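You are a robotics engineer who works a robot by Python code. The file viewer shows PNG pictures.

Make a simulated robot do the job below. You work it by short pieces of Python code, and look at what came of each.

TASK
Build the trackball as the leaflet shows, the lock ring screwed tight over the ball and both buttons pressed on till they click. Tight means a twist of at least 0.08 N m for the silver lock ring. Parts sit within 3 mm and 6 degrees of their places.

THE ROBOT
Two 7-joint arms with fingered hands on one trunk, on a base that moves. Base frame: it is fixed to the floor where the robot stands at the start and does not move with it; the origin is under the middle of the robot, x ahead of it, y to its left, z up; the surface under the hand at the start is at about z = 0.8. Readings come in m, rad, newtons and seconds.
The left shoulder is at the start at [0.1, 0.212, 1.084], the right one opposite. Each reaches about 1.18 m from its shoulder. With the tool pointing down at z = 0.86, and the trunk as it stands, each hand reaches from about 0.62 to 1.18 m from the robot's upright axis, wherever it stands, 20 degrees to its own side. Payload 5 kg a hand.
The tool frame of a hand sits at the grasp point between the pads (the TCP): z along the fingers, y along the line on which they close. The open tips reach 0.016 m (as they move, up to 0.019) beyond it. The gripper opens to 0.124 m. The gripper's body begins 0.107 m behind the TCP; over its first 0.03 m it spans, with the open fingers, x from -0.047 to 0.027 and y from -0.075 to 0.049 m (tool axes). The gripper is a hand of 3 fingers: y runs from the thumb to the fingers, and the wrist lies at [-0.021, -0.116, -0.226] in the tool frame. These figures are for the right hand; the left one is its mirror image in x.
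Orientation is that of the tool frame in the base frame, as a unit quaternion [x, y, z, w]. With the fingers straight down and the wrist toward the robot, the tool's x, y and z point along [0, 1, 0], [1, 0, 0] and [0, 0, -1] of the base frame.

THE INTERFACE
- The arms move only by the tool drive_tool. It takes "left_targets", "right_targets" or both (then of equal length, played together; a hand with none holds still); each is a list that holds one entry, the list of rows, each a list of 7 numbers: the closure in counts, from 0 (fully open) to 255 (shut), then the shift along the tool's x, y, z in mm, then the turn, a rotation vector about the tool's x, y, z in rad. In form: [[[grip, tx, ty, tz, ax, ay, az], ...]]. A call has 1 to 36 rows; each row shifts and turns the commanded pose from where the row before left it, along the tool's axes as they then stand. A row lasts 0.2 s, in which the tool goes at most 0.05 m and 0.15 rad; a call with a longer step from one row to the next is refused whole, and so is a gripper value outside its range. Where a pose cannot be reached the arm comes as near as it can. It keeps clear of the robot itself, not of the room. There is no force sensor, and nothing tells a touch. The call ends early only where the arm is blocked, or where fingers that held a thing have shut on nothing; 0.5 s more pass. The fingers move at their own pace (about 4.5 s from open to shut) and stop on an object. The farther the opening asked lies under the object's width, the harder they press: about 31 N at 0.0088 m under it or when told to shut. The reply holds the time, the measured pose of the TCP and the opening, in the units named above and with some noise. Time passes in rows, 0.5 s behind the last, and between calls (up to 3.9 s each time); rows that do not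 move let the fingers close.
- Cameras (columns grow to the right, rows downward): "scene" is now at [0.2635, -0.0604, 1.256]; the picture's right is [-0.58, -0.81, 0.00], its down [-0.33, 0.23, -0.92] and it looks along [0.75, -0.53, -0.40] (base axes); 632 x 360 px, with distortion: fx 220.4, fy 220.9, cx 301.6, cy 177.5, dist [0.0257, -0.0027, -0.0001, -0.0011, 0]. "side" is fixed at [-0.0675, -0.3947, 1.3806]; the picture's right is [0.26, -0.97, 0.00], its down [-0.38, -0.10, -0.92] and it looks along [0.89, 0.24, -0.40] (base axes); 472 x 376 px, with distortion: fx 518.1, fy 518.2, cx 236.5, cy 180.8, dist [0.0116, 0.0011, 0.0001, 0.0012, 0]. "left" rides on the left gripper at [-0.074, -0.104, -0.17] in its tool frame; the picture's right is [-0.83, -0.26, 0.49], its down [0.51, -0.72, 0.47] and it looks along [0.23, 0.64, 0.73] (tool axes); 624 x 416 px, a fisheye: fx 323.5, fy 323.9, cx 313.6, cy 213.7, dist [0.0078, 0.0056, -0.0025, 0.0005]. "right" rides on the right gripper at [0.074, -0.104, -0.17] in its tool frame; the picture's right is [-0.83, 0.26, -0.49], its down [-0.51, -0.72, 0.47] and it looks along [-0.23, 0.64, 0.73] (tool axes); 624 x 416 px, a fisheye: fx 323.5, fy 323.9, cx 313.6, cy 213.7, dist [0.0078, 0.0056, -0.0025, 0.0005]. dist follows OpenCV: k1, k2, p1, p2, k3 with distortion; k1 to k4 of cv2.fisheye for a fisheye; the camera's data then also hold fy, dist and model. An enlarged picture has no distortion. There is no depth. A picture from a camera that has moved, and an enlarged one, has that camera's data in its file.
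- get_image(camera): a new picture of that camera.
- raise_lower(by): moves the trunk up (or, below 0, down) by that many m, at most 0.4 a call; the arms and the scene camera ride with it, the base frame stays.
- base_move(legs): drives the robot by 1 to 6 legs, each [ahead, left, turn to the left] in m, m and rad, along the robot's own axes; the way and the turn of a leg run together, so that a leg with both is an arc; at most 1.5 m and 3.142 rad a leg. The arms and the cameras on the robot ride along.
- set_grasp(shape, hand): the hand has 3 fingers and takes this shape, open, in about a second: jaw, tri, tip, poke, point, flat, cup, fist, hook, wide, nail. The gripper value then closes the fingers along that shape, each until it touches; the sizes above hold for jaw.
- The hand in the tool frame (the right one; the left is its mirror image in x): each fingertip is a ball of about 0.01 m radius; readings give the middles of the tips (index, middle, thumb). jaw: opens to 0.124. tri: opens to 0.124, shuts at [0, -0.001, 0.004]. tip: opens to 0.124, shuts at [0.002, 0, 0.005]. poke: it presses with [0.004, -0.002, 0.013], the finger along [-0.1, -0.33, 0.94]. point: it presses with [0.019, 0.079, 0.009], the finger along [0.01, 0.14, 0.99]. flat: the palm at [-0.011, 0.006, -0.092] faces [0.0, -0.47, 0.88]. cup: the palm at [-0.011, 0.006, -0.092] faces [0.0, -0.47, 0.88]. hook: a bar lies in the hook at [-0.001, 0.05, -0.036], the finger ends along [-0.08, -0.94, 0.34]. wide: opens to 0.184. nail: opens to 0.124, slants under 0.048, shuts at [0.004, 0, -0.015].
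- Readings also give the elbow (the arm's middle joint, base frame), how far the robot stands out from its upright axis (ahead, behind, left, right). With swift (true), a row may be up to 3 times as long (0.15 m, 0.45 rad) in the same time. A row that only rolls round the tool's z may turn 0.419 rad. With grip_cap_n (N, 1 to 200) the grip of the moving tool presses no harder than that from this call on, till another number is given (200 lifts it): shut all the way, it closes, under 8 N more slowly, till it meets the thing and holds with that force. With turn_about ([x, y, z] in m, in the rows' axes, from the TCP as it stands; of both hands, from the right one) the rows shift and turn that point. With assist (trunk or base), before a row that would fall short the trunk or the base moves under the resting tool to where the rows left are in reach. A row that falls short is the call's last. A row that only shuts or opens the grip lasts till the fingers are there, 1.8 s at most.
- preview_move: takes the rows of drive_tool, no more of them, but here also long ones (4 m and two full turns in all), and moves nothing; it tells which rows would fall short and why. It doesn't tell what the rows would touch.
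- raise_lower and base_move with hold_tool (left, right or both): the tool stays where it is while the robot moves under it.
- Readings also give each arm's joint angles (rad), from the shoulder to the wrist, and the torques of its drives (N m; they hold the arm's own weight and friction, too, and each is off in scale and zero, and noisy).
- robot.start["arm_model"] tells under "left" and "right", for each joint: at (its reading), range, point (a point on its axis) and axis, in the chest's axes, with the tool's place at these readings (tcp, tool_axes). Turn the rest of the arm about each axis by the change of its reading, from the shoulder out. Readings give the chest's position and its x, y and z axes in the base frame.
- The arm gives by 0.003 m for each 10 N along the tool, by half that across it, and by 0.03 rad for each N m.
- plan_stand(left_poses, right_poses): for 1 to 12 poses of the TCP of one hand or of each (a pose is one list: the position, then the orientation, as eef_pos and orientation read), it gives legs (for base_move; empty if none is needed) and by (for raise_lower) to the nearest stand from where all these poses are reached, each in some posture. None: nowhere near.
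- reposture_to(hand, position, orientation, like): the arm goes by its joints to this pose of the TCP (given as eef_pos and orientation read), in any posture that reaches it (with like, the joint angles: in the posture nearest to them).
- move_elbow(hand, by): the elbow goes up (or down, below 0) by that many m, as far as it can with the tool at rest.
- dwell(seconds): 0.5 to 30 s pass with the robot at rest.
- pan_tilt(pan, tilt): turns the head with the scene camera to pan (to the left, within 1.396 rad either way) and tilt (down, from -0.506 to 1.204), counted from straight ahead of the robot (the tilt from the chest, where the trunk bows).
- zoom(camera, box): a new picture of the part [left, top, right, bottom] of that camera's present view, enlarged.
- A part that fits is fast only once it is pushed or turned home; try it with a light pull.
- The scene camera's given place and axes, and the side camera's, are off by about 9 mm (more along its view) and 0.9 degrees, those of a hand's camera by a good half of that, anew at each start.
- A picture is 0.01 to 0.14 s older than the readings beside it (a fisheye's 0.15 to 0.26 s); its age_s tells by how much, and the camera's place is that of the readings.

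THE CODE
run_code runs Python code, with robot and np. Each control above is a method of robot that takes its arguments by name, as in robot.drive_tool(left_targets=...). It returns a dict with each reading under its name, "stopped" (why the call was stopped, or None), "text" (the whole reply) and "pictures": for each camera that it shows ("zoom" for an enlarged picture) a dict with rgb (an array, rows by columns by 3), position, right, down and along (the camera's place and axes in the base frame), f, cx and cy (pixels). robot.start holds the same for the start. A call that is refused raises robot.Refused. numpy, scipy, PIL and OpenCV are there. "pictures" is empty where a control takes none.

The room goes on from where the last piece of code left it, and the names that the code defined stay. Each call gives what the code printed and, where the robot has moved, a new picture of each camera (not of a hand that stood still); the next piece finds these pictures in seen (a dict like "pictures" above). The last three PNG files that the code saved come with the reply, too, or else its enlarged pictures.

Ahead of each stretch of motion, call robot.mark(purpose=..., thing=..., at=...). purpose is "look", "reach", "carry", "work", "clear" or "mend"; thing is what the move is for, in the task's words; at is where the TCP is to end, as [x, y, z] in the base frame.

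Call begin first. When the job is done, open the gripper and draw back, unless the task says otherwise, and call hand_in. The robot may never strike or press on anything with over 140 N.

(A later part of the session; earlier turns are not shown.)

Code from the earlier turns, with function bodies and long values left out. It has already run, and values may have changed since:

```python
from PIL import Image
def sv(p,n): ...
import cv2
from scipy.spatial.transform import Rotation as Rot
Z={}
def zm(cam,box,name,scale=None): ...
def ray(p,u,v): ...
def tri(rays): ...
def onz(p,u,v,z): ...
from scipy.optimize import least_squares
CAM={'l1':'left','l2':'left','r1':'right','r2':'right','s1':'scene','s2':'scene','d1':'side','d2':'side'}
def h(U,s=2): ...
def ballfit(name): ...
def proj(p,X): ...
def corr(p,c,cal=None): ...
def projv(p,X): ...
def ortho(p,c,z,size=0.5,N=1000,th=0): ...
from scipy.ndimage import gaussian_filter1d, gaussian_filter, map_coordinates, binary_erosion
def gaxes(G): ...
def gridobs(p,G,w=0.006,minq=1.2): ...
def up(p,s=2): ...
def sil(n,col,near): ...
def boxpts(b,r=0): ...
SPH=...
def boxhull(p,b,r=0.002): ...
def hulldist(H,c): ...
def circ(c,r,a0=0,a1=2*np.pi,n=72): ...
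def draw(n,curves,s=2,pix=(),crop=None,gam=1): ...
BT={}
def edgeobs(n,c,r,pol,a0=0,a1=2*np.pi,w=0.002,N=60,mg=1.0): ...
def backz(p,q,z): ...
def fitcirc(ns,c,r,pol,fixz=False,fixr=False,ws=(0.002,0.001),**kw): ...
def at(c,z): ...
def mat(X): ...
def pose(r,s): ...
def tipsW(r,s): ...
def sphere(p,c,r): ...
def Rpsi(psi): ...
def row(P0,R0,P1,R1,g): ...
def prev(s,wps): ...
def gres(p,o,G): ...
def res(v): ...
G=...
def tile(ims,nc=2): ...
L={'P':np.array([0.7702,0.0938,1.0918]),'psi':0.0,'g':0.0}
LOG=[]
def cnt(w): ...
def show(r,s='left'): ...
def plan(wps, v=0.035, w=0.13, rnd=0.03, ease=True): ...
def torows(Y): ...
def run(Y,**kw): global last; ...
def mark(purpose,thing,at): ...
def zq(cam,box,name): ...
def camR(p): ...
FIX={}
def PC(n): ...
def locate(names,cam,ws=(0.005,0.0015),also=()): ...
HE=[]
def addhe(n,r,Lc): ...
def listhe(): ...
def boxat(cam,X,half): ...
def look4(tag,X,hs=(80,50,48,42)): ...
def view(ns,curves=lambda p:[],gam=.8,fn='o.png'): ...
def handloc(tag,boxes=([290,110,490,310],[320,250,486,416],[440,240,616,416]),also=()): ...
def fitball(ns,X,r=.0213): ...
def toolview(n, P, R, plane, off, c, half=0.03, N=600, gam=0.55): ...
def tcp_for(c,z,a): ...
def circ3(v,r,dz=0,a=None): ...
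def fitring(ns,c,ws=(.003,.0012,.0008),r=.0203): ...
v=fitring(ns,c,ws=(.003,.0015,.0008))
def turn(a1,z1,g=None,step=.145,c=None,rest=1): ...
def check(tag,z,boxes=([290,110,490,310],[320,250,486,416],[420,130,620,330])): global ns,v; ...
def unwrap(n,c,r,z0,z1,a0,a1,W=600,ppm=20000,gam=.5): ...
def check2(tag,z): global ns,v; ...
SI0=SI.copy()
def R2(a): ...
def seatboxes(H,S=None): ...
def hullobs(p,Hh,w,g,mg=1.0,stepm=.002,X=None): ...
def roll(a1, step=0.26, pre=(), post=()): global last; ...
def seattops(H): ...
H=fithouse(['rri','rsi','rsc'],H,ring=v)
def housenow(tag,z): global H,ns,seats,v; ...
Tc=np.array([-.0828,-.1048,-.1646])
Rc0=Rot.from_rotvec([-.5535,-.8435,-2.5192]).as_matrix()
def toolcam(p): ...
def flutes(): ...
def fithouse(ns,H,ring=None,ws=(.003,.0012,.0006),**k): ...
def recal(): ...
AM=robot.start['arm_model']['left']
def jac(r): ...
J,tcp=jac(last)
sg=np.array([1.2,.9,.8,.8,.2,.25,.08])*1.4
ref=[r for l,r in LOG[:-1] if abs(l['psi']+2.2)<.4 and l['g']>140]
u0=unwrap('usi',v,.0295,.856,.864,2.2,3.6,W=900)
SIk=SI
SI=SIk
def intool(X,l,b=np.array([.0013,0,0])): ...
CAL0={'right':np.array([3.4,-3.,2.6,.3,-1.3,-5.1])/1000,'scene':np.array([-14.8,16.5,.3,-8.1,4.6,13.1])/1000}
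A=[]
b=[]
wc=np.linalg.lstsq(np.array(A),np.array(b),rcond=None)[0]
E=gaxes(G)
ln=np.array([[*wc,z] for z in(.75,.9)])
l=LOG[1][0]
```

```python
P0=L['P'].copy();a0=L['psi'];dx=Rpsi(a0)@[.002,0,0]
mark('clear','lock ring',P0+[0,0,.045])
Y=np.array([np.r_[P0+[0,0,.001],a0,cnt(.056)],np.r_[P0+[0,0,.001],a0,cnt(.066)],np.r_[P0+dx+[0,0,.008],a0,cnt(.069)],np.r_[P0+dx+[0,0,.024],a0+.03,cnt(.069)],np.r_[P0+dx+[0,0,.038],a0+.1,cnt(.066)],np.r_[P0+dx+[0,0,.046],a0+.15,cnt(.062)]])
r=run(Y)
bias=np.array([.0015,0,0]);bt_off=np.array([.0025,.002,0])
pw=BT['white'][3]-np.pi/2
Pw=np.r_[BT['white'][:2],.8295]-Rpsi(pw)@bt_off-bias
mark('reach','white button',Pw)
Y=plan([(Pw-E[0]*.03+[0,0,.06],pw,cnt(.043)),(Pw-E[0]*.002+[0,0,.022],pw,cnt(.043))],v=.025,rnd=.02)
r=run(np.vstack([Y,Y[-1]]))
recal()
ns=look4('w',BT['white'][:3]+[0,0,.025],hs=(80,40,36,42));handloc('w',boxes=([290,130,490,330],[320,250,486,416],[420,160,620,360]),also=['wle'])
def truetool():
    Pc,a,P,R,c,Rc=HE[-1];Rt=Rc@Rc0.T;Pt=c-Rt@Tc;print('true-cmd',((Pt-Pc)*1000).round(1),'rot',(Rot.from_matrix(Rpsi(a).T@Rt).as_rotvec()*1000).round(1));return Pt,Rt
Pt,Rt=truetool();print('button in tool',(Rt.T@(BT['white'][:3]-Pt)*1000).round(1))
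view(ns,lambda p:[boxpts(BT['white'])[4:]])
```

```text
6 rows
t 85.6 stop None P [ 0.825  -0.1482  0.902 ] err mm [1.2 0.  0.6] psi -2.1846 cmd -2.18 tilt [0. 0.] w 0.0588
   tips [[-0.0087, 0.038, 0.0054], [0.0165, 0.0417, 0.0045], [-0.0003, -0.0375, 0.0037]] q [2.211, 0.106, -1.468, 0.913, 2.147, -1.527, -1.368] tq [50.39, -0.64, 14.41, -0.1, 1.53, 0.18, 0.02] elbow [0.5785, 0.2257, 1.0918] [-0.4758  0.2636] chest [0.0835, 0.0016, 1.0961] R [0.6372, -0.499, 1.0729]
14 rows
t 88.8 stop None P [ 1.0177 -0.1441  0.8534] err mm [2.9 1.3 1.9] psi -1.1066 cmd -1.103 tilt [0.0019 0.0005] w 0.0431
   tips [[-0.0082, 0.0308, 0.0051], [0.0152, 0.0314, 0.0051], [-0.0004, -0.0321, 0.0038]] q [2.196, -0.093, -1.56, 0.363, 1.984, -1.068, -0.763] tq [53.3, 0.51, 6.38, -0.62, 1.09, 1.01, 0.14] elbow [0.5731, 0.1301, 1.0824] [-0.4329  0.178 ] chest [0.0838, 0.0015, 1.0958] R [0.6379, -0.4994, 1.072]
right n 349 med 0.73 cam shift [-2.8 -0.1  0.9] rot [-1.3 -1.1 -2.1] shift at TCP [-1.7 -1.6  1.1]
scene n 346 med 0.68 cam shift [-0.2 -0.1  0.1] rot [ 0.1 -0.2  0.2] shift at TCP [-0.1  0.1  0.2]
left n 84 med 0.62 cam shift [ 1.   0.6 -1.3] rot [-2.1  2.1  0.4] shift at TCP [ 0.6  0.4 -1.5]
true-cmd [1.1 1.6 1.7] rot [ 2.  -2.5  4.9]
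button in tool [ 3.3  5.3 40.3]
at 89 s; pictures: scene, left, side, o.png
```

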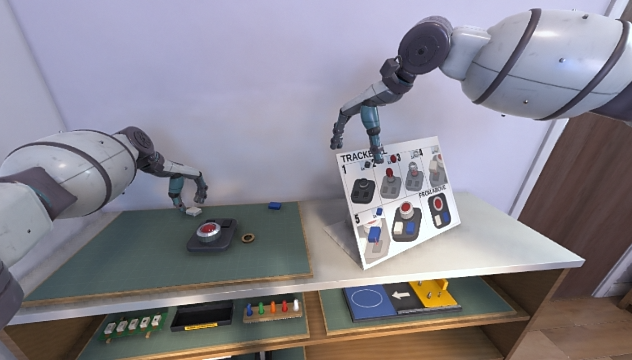

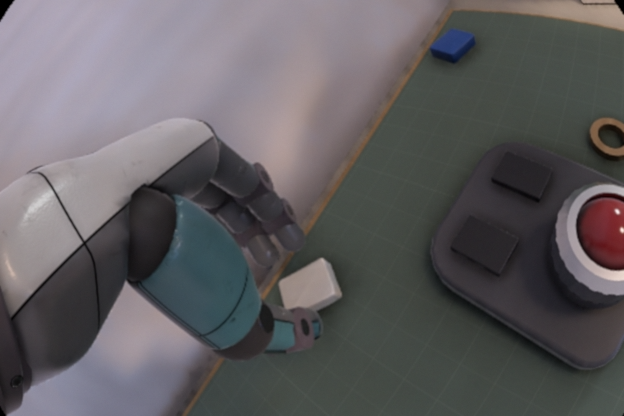

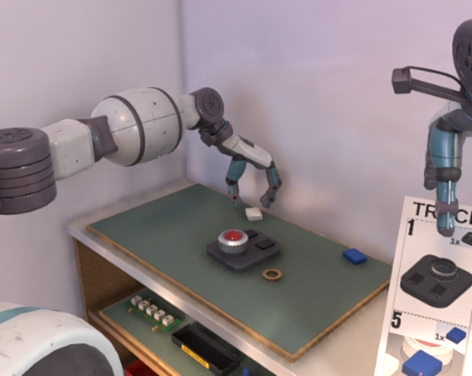

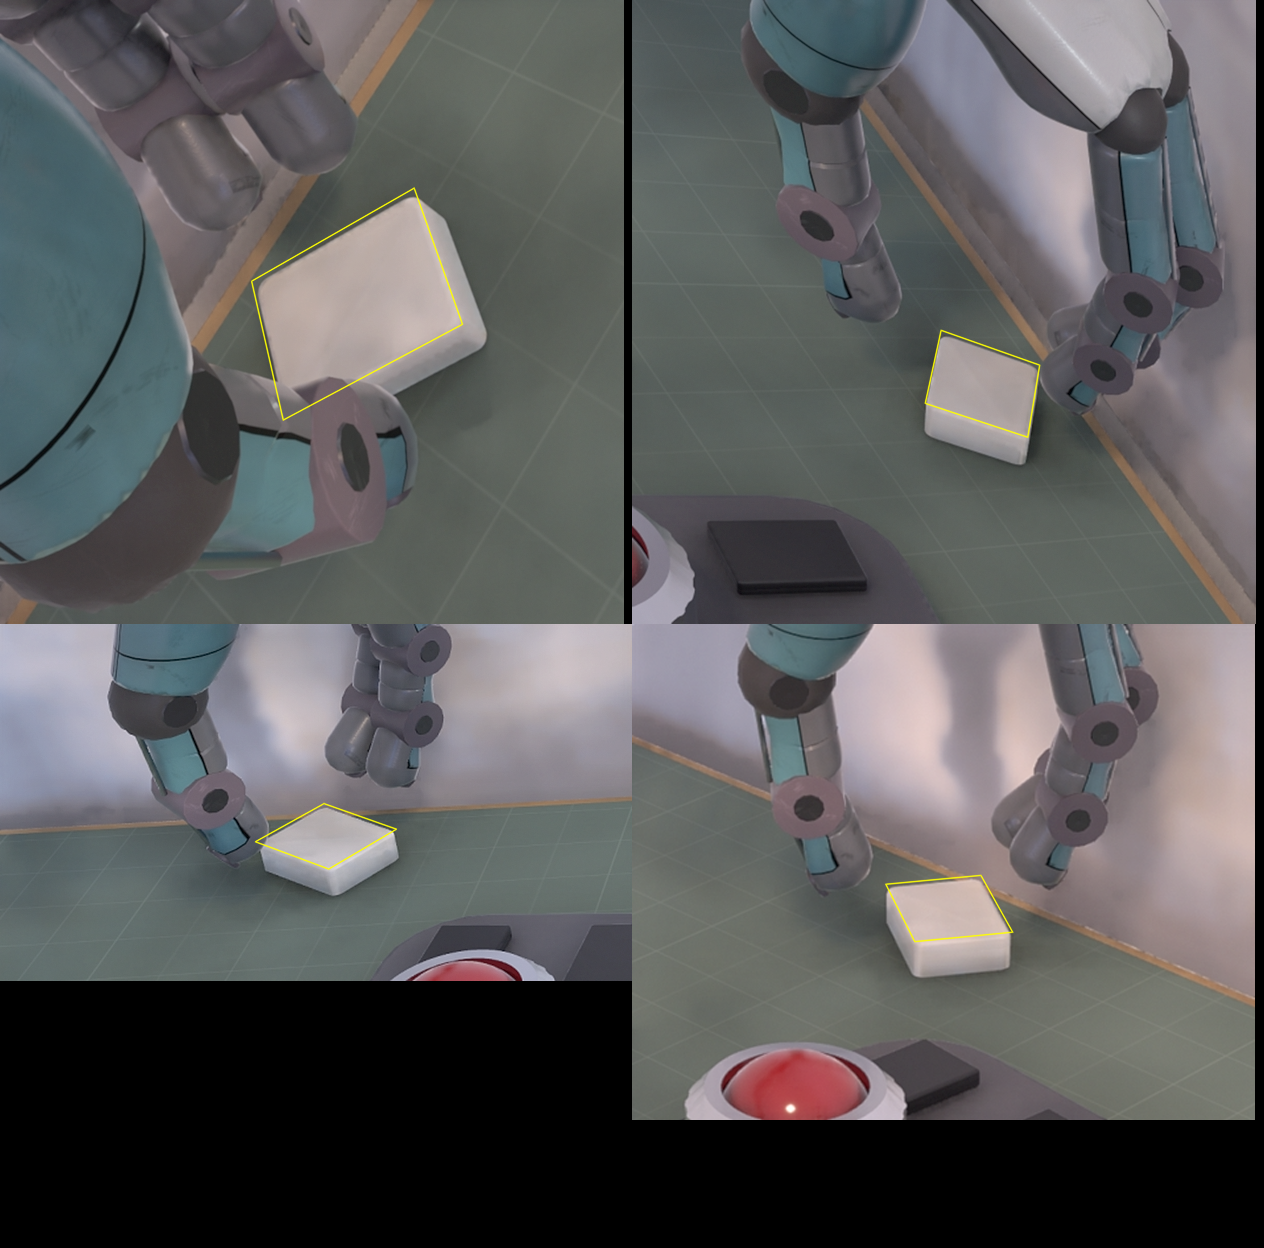

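```python
def rr(tag,ri=None,si=None,sc=None,le=None):
    R_=[]
    if ri:R_.append(ray(PC(tag+'ri'),ri[0]-632,ri[1]))
    if si:R_.append(ray(PC(tag+'si'),(si[0]-632)/1.32,(si[1]-624)/1.32))
    if sc:R_.append(ray(PC(tag+'sc'),sc[0],sc[1]-624))
    if le:R_.append(ray(PC(tag+'le'),*le))
    return tri(R_)
for nm,k in(('midPIP',dict(ri=(1190,281),si=(1135,694))),('idxPIP',dict(ri=(1138,304),si=(1104,733),sc=(430,650))),('idxDIP',dict(ri=(1103,370),si=(1078,821),sc=(423,724))),('thumbIP',dict(ri=(816,225),si=(809,807),sc=(215,800)))):
    X,e=rr('w',**k);print(nm,(Rt.T@(X-Pt)*1000).round(1),mat(X),e)
Image.fromarray(tile([toolview('wsi',Pt,Rt,'yz',-.008,(.03,0)),toolview('wsi',Pt,Rt,'yz',-.001,(-.03,0))])).save('o.png')
housenow('s',.8663)
```

```text
midPIP [ -6.5  62.4 -47.2] [0.136  0.1205] [0.1, 0.1]
idxPIP [-23.2  48.  -42.6] [0.1147 0.1146] [0.2, 0.2, 0.1]
idxDIP [-19.4  41.3 -11.4] [0.1112 0.1214] [0.1, 0.3, 0.2]
thumbIP [-12.4 -43.6 -20.7] [0.0444 0.1743] [0.2, 0.2, 0.1]
ring [ 0.8279 -0.1495  0.8663] tilt deg [ 0.  -0.2] {'sri': 71, 'ssc': 71, 'ssi': 63} 0.54
coarse deg -4.0 68
housing [ 0.8279 -0.1496 -0.6099] moved mm [2.2 5.5] deg -7.6 317 0.49 [0.0641 0.0269 0.0349 0.0251]
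at 89 s; pictures: o.png
```

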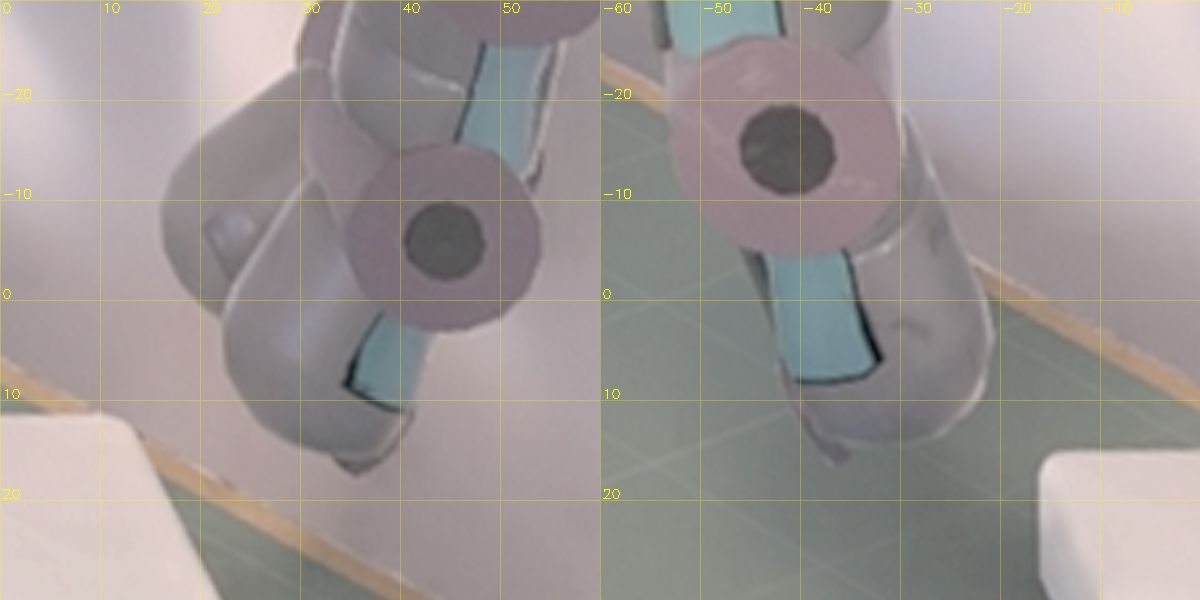

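```python
Pw=L['P']+Rpsi(pw)@[.0008,.0033,0];Pw[2]=.8276
mark('reach','white button',Pw)
gB=cnt(.028)
Y=[np.r_[Pw[:2],z,pw,cnt(w)] for z,w in((.847,.043),(.839,.043),(.832,.043),(.829,.043),(.8276,.043),(.8276,.028))]
r=run(Y)
ns=look4('x',BT['white'][:3]+[0,0,.015],hs=(70,34,32,36));handloc('x',boxes=([290,130,490,330],[320,250,486,416],[420,160,620,360]),also=['xle'])
Pt,Rt=truetool();print('button in tool',(Rt.T@(BT['white'][:3]-Pt)*1000).round(1))
view(ns,lambda p:[boxpts(BT['white'])[4:]])
```

```text
6 rows
t 91.2 stop None P [ 1.0188 -0.1479  0.8296] err mm [1.8 0.1 2. ] psi -1.1066 cmd -1.103 tilt [0.0019 0.0005] w 0.029
   tips [[-0.0095, 0.0227, 0.0047], [0.0154, 0.0242, 0.0049], [0.0003, -0.0242, 0.0028]] q [2.168, -0.136, -1.541, 0.281, 1.977, -1.065, -0.813] tq [54.5, 0.29, 5.19, 0.96, 1.05, 0.68, -0.09] elbow [0.5696, 0.1098, 1.0665] [-0.4259  0.1586] chest [0.0836, 0.0015, 1.0958] R [0.6378, -0.4994, 1.0721]
left n 63 med 0.67 cam shift [ 1.3 -0.5  0.5] rot [-0.1  2.4 -0.8] shift at TCP [ 0.9 -0.6  0.2]
true-cmd [ 1.1 -0.2  2.2] rot [3.2 1.  4.6]
button in tool [ 3.3  0.4 16.9]
at 91 s; pictures: scene, left, side, o.png
```

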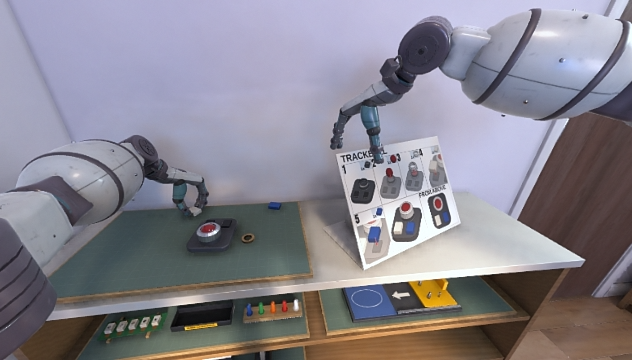

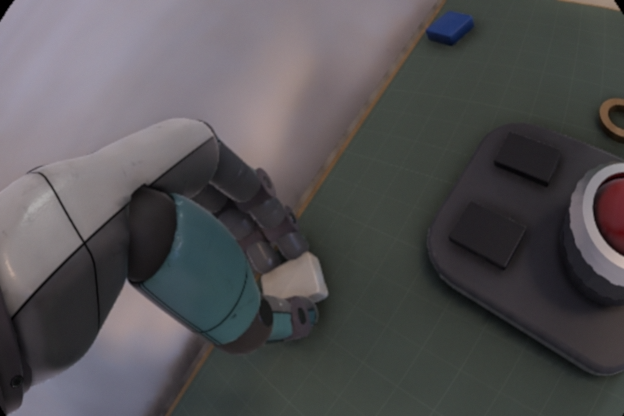

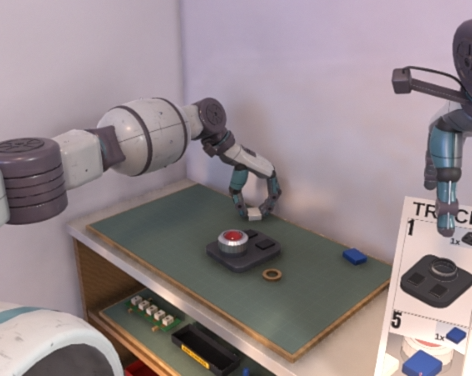

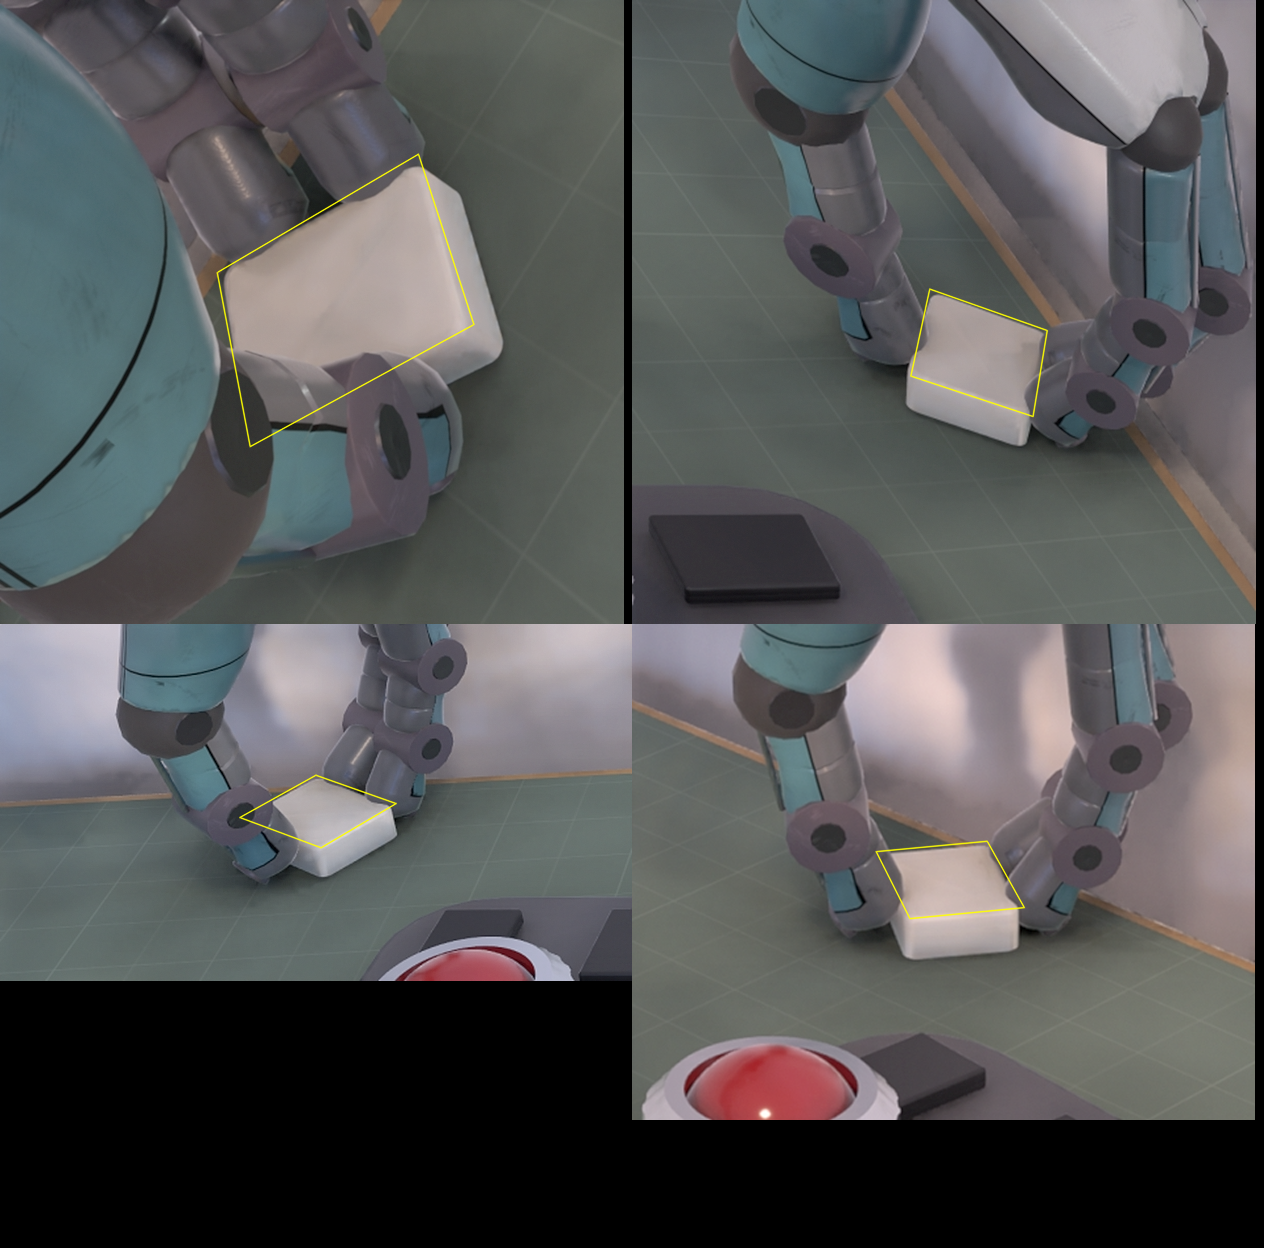

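```python
def handpic(n):
    p=robot.zoom(camera='left',box=[240,225,350,335])['pictures']['zoom'];q=toolcam(p);M=np.diag([1.,-1,-1])
    for k in('position','right','down','along'):q[k]=M@q[k]
    Z[n]=q;CAM[n]='left';FIX[n]=np.zeros(6)
handpic('y0')
sB=seatboxes(H)[1];ps=H[2]-np.pi/2
bt_off=np.array([.0033,.0002,0])
Ps=np.r_[sB[:2],.8305+.017]-Rpsi(ps)@bt_off-bias
mark('carry','white button',Ps)
r=run([np.r_[Pw+[0,0,.003],pw,gB],np.r_[Pw+[0,0,.009]-E[0]*.001,pw,gB],np.r_[Pw+[0,0,.014]-E[0]*.004,pw,gB]])
handpic('y1');ns=look4('y',BT['white'][:3]+[0,0,.025],hs=(70,34,32,36))
Image.fromarray(tile([Z['y0']['rgb'],Z['y1']['rgb'],Z['ysc']['rgb'],up(Z['ysi'],1.32)])).save('o.png')
```

```text
3 rows
t 92.3 stop None P [ 1.0162 -0.1456  0.8436] err mm [2.7 0.4 2. ] psi -1.1066 cmd -1.103 tilt [0.0015 0.0024] w 0.0301
   tips [[-0.0076, 0.0233, 0.0049], [0.0158, 0.0242, 0.0046], [0.0009, -0.025, 0.0028]] q [2.183, -0.091, -1.545, 0.375, 1.96, -1.058, -0.756] tq [53.85, -0.76, 5.6, 0.15, 1.09, 0.75, 0.12] elbow [0.5723, 0.1331, 1.0757] [-0.4351  0.1802] chest [0.0836, 0.0015, 1.0958] R [0.6377, -0.4994, 1.0721]
at 92 s; pictures: scene, left, side, o.png
```

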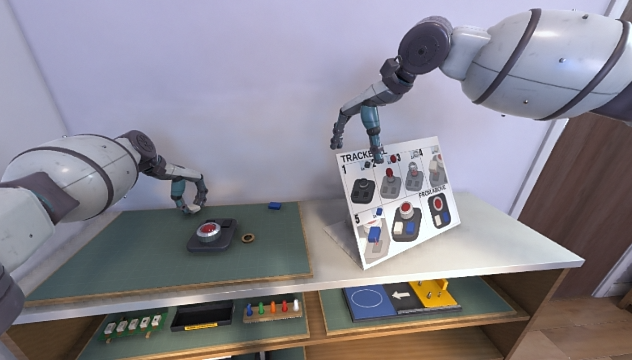

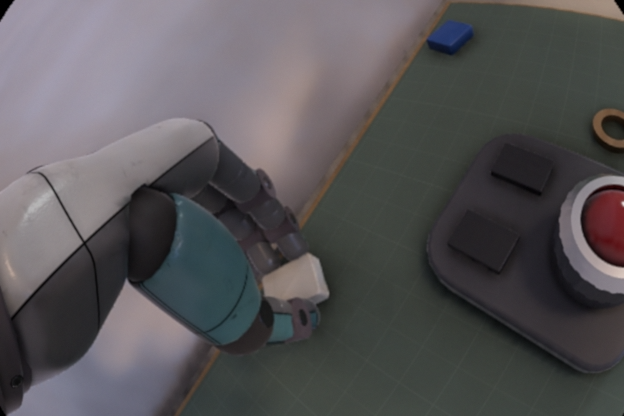

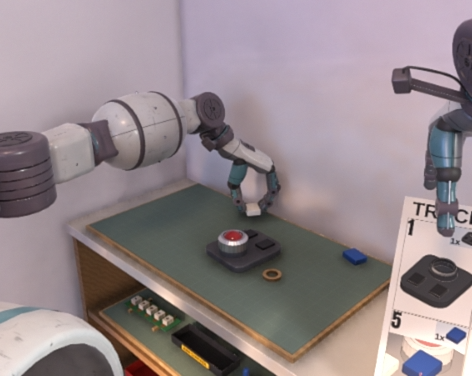

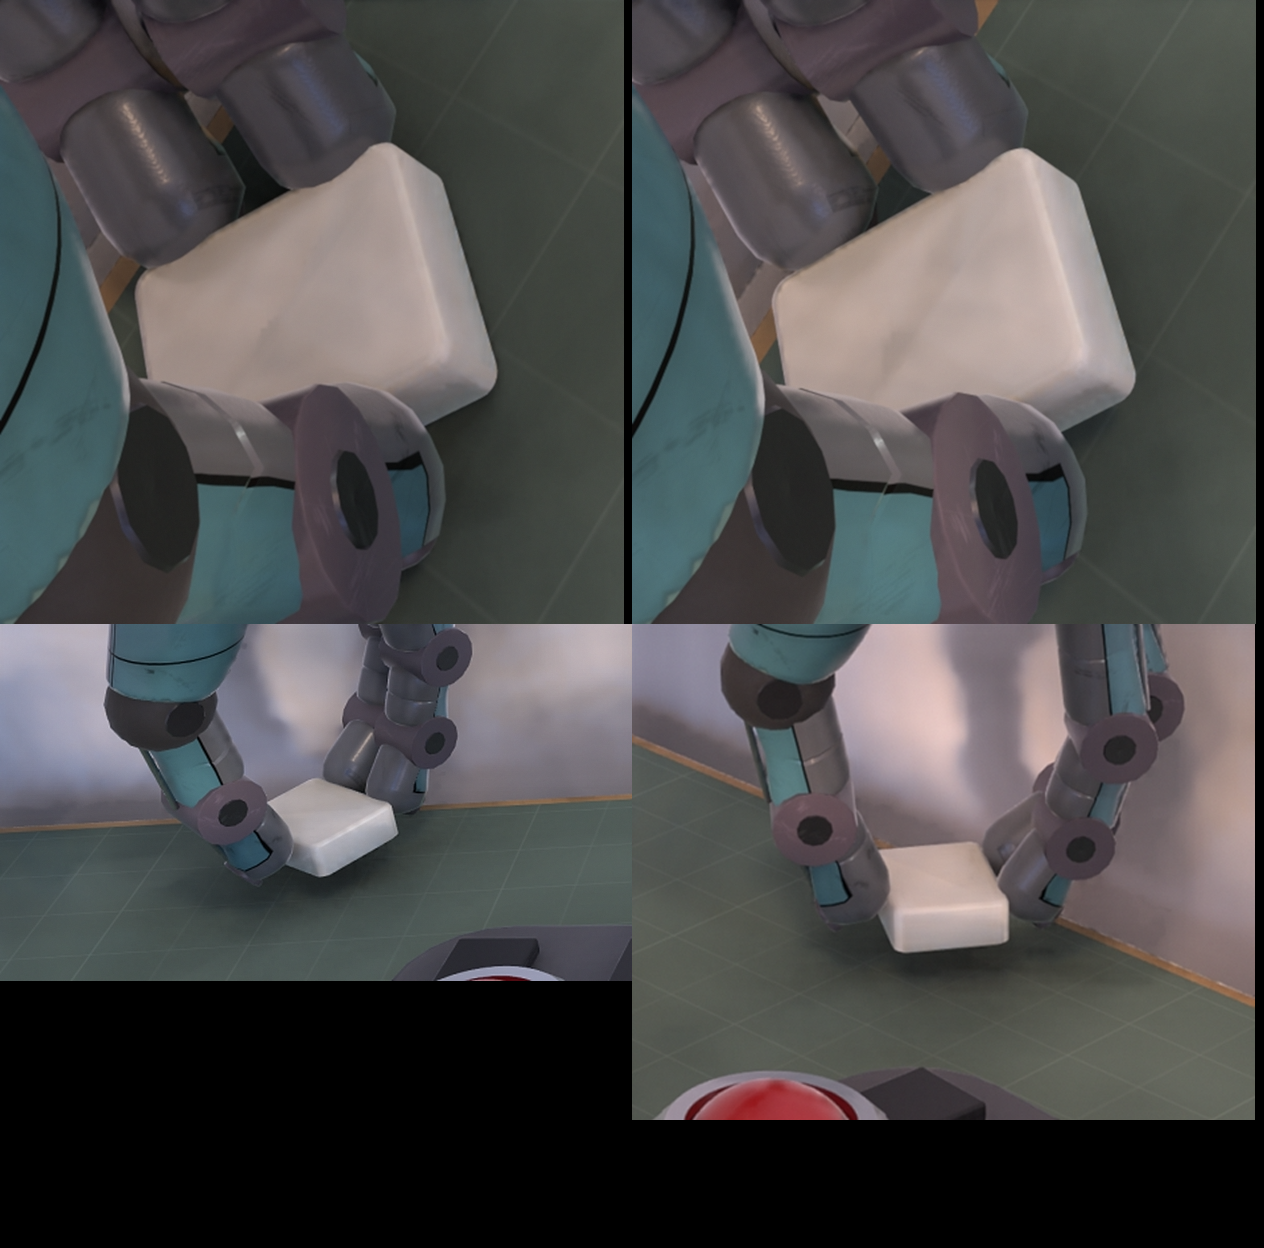

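```python
P0=L['P'].copy()
Y=plan([(P0+(Ps-P0)*[.3,.3,0]+[0,0,.03],pw-.25,gB),(np.r_[Ps[:2],.876],ps,gB),(np.r_[Ps[:2],.859],ps,gB)],v=.02,rnd=.014)
r=run(np.vstack([Y,Y[-1],Y[-1]]))
recal()
def box6pts(b,r=0):
    R=Rot.from_rotvec([b[7],b[8],0]).as_matrix();X=boxpts(np.r_[0,0,0,b[3:7]],r);return X@R.T+b[:3]
def box6hull(p,b,r=.002):
    q=projv(p,(box6pts(b,r)[:,None]+r*SPH[None]).reshape(-1,3));i=cv2.convexHull(q.astype(np.float32),returnPoints=False)[:,0];return q[i]
BD=np.array([.0413,.0315,.0135])
def fitbutton(ns,b,col,ws=(.003,.0012,.0007),level=False):
    u=np.r_[b[:4],b[7:9]] if len(b)>7 else np.r_[b[:4],0,0];mk=lambda u:np.r_[u[:4],BD,u[4:]]
    for w in ws:
        O=[]
        for n in ns:
            p=PC(n);im=gaussian_filter(p['rgb'].astype(float),(.5,.5,0));B=mk(u)
            g=im.mean(2) if col=='white' else 100-150*np.clip((im[...,2]-im[...,0])/(im[...,2]+im[...,0]+20),.05,.3)
            g=-g if col=='white' else g
            o=hullobs(p,box6hull(p,B),w,g,mg=3,stepm=.0015,X=B[:3])
            if len(o):O.append((p,o,p['f']/((B[:3]-p['position'])@p['along'])))
        f=lambda u:np.concatenate([hulldist(box6hull(p,mk(u)),o)/ppm/.0002 for p,o,ppm in O]+[u[4:]/(.001 if level else .1)]*(10 if level else 1))
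        s=least_squares(f,u,x_scale=[.001]*3+[.03]*3,loss='cauchy');u=s.x
    print(col,u[:3].round(4),'yaw',u[3].round(3),'tilt deg',np.degrees(u[4:]).round(1),[len(o[1]) for o in O],np.median(abs(s.fun)).round(2));return mk(u)
def rel(b,s): print('vs seat: along,across mm',(R2(-s[3])@(b[:2]-s[:2])*1000).round(2),'z',round((b[2]-s[2])*1000,1),'yaw deg',np.degrees((b[3]-s[3]+np.pi/2)%np.pi-np.pi/2).round(1))
housenow('s',.8663);sB=seatboxes(H)[1]
ns=look4('z',np.r_[sB[:2],.848],hs=(65,36,32,32));handloc('z',boxes=([290,30,490,230],[420,216,620,416],[420,60,620,260]),also=['zle'])
Pt,Rt=truetool()
b=fitbutton(ns,np.r_[sB[:2],.8425,sB[3]],'white');rel(b,sB)
view(ns,lambda p:[box6pts(b)[4:],boxpts(sB)[:4]])
```

```text
15 rows
t 95.8 stop None P [ 0.8617 -0.2057  0.8587] err mm [ 0.8  0.6 -0.3] psi -2.1846 cmd -2.1807 tilt [ 0.0019 -0.0006] w 0.0291
   tips [[-0.0098, 0.0236, 0.0038], [0.0147, 0.0234, 0.0053], [-0.0002, -0.0264, 0.0044]] q [2.178, -0.145, -1.459, 0.487, 2.1, -1.585, -1.538] tq [50.82, -0.74, 7.14, 2.52, 1.25, -0.02, 0.08] elbow [0.5683, 0.1068, 1.0763] [-0.4255  0.1554] chest [0.0836, 0.0015, 1.0959] R [0.6378, -0.4993, 1.0721]
right n 285 med 0.72 cam shift [ 0.5 -0.5 -0.5] rot [ 0.4  0.3 -0.1] shift at TCP [ 0.4 -0.4 -0.5]
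scene n 282 med 0.68 cam shift [ 0.2 -0.  -0.1] rot [-0.1  0.  -0.2] shift at TCP [ 0.1 -0.1 -0.1]
ring [ 0.8279 -0.1496  0.8662] tilt deg [-0.1 -0.1] {'sri': 72, 'ssc': 71, 'ssi': 67} 0.51
coarse deg -4.7 70
housing [ 0.828  -0.1496 -0.611 ] moved mm [2.2 5.4] deg -7.6 245 0.93 [0.0641 0.0269 0.0349 0.0251]
left n 196 med 0.69 cam shift [ 1.5 -0.1 -0.3] rot [-1.7  1.5 -1.7] shift at TCP [ 1.1 -0.4 -0.1]
true-cmd [0.6 0.4 0.8] rot [ 1.9 -1.1  1.4]
white [ 0.8642 -0.207   0.8423] yaw -0.654 tilt deg [-1.5  1.7] [65, 49, 68, 51] 0.66
vs seat: along,across mm [-1.48  0.7 ] z 11.8 yaw deg -2.5
at 96 s; pictures: scene, left, side, o.png
```

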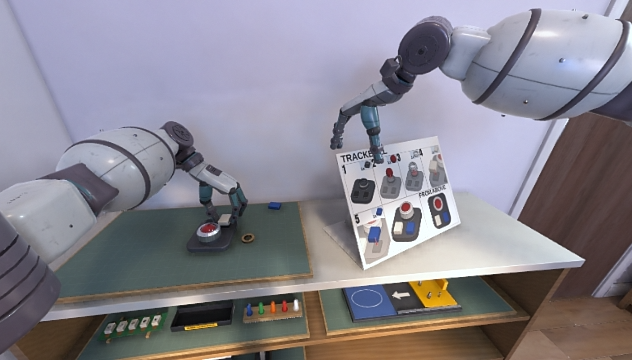

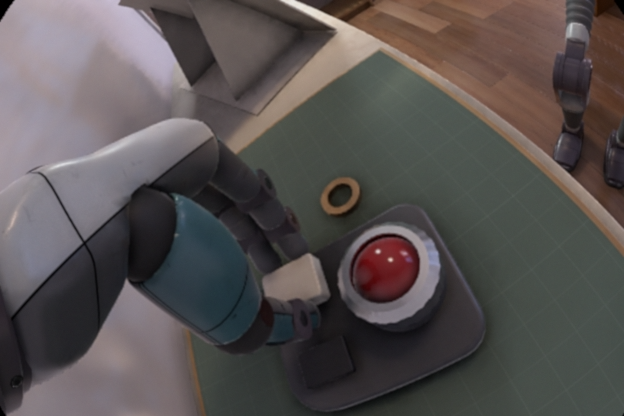

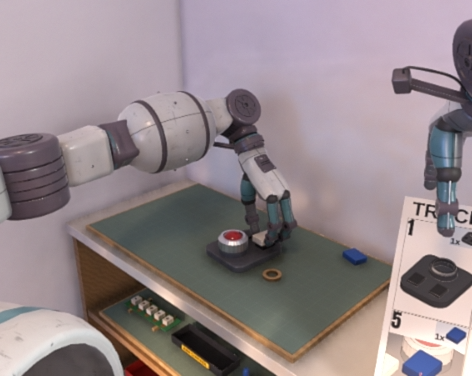

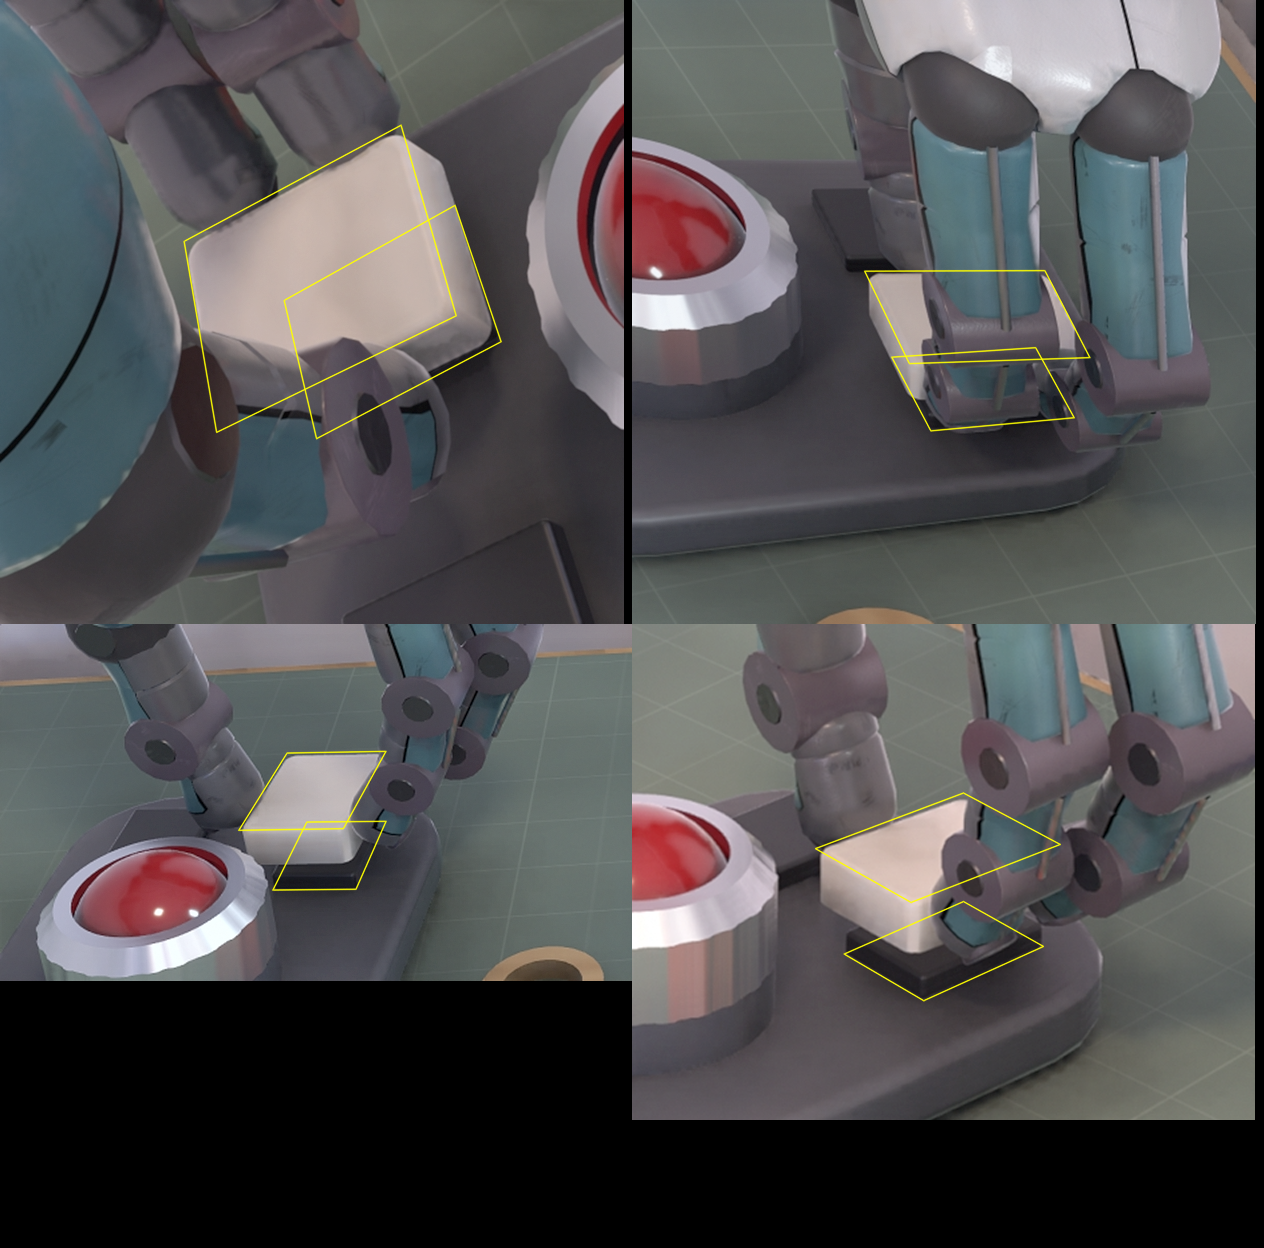

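```python
L['tl']=0.
def Rt_(a,t): return Rpsi(a)@Rot.from_rotvec([t,0,0]).as_matrix()
def run(Y,**kw):
    global last
    Y=np.array(Y,float)
    if Y.shape[1]==5: Y=np.c_[Y,np.full(len(Y),L['tl'])]
    P,R=L['P'],Rt_(L['psi'],L['tl']);rows=[]
    for y in Y: R1=Rt_(y[3],y[5]);rows.append(row(P,R,y[:3],R1,np.clip(y[4],0,255)));P,R=y[:3],R1
    pv=robot.preview_move(left_targets=[rows])
    if 'every row is in reach' not in pv['text']: print(pv['text']); raise RuntimeError('reach')
    r=robot.drive_tool(left_targets=[rows],**kw); last=r
    L.update(P=Y[-1,:3].copy(),psi=float(Y[-1,3]),g=float(Y[-1,4]),tl=float(Y[-1,5])); LOG.append((dict(L),r)); print(len(rows),'rows');show(r)
    if r['stopped']: print(r['text']); raise RuntimeError('stopped')
    return r
def align(b,s):
    R0=Rt_(L['psi'],L['tl']);o=R0.T@(b[:3]-L['P'])
    a=L['psi']-((b[3]-s[3]+np.pi/2)%np.pi-np.pi/2);t=L['tl']-b[7:9]@R0[:2,0]
    return s[:3]-Rt_(a,t)@o,a,t
Ph,a,t=align(b,sB);print(Ph,a,t)
mark('carry','white button',Ph)
r=run([np.r_[Ph+[0,0,dz],a,gB,t] for dz in(.010,.008,.006,.004,.0025,.0025,.0025)])
def checkbt(tag,s,dz,col,boxes=([290,30,490,230],[420,216,620,416],[420,60,620,260])):
    global ns,b,Pt,Rt
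    recal();ns=look4(tag,np.r_[s[:2],.842],hs=(65,36,32,32));handloc(tag,boxes=boxes,also=[tag+'le']);Pt,Rt=truetool()
    b=fitbutton(ns,np.r_[s[:2],s[2]+dz,s[3]],col);rel(b,s)
    view(ns,lambda p:[box6pts(b)[4:]]+seattops(H)[:1 if col=='white' else 0])
checkbt('A',sB,.003,'white')
```

```text
[ 0.86135659 -0.20841176  0.8471539 ] -2.1374244078647635 0.03867566301182798
7 rows
t 97.4 stop None P [ 0.862  -0.2087  0.8498] err mm [ 0.6 -0.3  0.1] psi -2.1409 cmd -2.1374 tilt [0.0418 0.0003] w 0.0282
   tips [[-0.0098, 0.0236, 0.0038], [0.0147, 0.0234, 0.0053], [0.0004, -0.0266, 0.0036]] q [2.173, -0.127, -1.473, 0.543, 2.07, -1.538, -1.477] tq [51.05, 0.27, 8.47, 1.92, 1.1, 0.2, -0.06] elbow [0.569, 0.1151, 1.0745] [-0.429   0.1629] chest [0.0836, 0.0015, 1.0959] R [0.6377, -0.4993, 1.0721]
right n 275 med 0.72 cam shift [-0.1  0.2  0.1] rot [-0.1 -0.1  0.1] shift at TCP [-0.   0.2  0.1]
scene n 277 med 0.73 cam shift [-0.  -0.1 -0.1] rot [ 0.1 -0.1  0.1] shift at TCP [ 0.  0. -0.]
left n 197 med 0.71 cam shift [ 1.6 -2.3  0.5] rot [ 0.4  0.2 -0.2] shift at TCP [ 1.5 -2.3  0.4]
true-cmd [ 0.6 -0.1  2.1] rot [41.  -1.   4.6]
white [ 0.8641 -0.2083  0.8329] yaw -0.613 tilt deg [2.1 4.5] [59, 46, 61, 52] 0.72
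vs seat: along,across mm [-0.8  -0.46] z 2.4 yaw deg -0.1
at 97 s; pictures: scene, left, side, o.png
```

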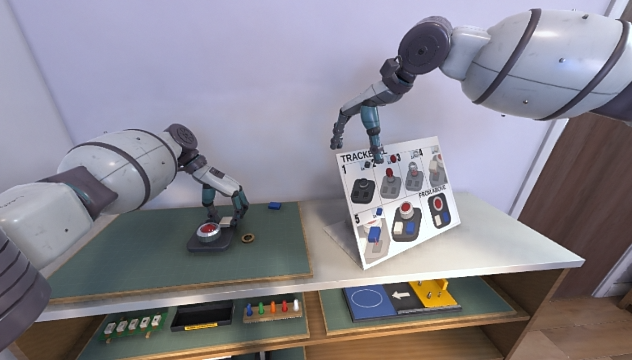

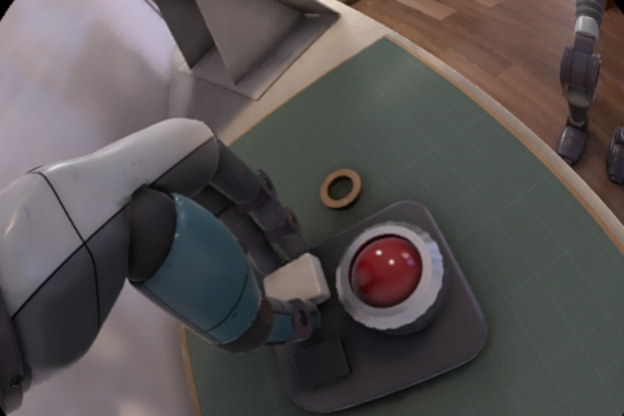

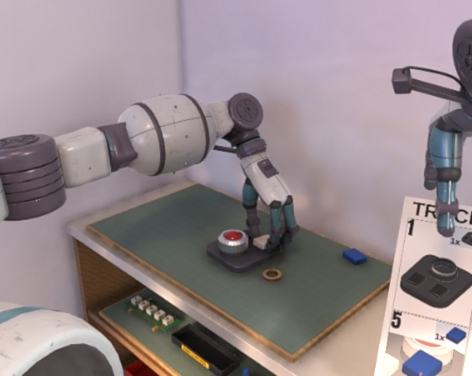

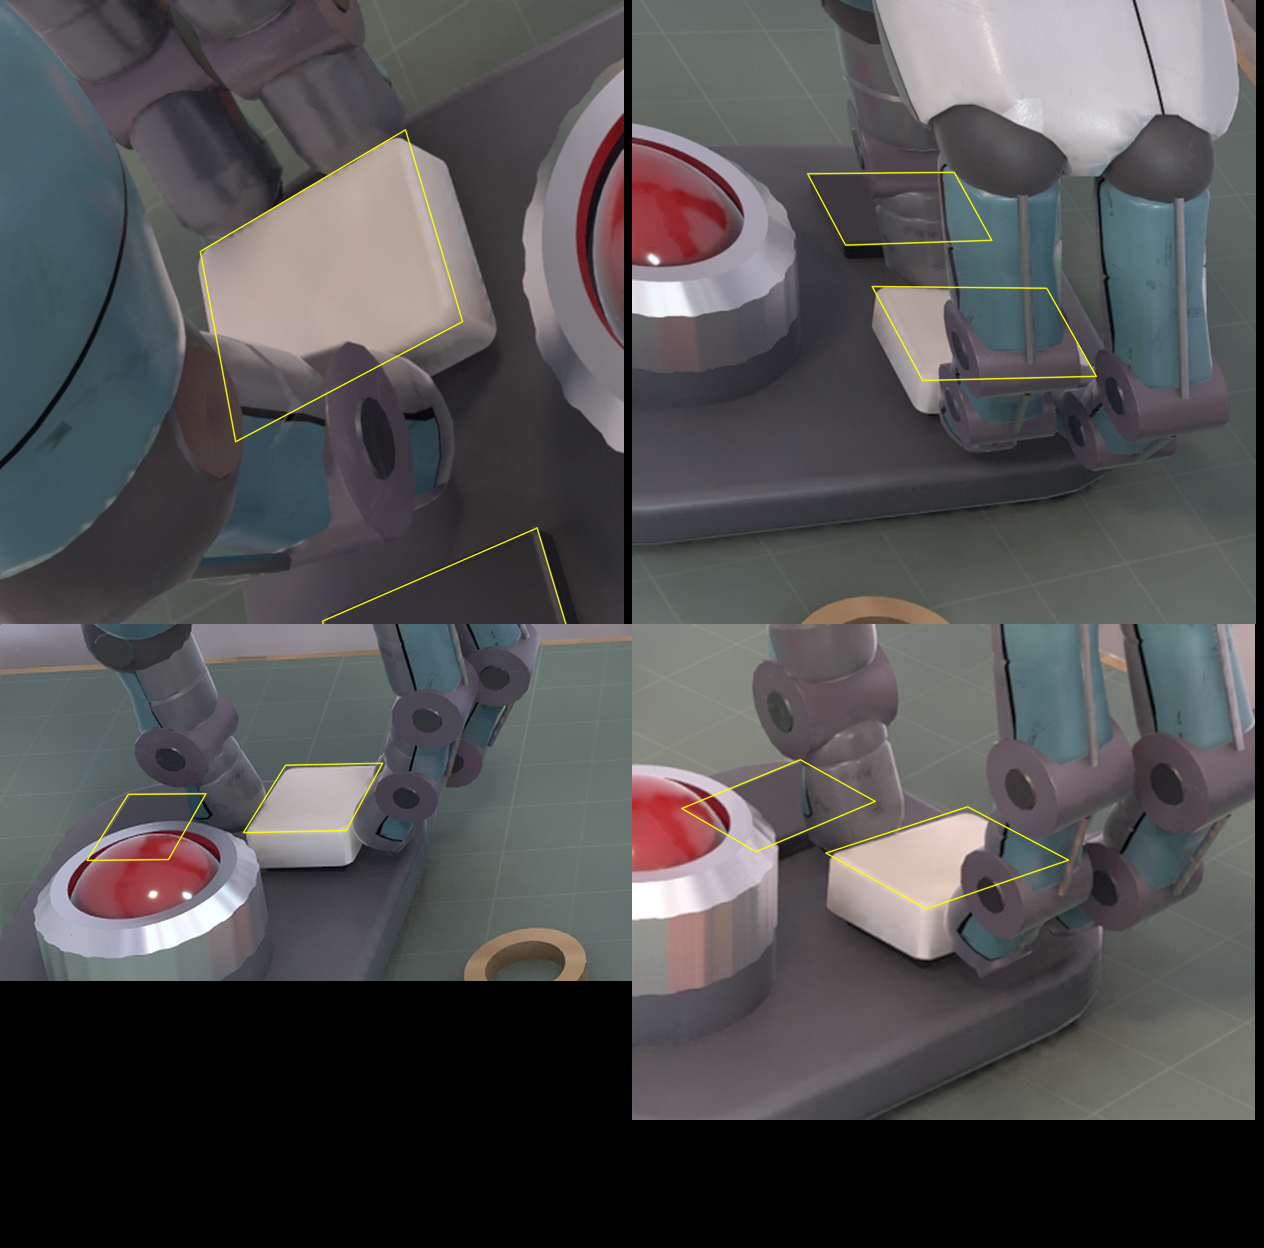

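```python
ns2=look4('B',np.r_[sB[:2],.838],hs=(50,22,22,20))
b1=fitbutton(['Bsc','Bsi'],b,'white');rel(b1,sB)
for n in('zle','Ale'):
    q=toolcam(Z[n]);M=np.diag([1.,-1,-1])
    for k in('position','right','down','along'):q[k]=M@q[k]
    Z['tt']=q;CAM['tt']='left';FIX['tt']=np.zeros(6);fitbutton(['tt'],np.array([.0033,0,-.017,0]),'white')
for n in('y0','y1'):fitbutton([n],np.array([.0033,0,-.017,0]),'white')
view(ns2,gam=.55)
```

```text
white [ 0.8641 -0.2083  0.8327] yaw -0.604 tilt deg [2.2 4.5] [61, 51] 0.51
vs seat: along,across mm [-0.84 -0.42] z 2.2 yaw deg 0.4
white [ 0.0018  0.0026 -0.0147] yaw -0.034 tilt deg [-2.6  0.1] [63] 0.19
white [ 0.0027  0.001  -0.0173] yaw 0.016 tilt deg [ 4.9 -0.4] [59] 0.27
white [ 0.0034  0.0002 -0.0157] yaw -0.034 tilt deg [-0.5 -3.9] [60] 0.31
white [ 0.0026  0.0016 -0.0155] yaw -0.021 tilt deg [-0.3 -1.7] [63] 0.26
at 97 s; pictures: o.png
```

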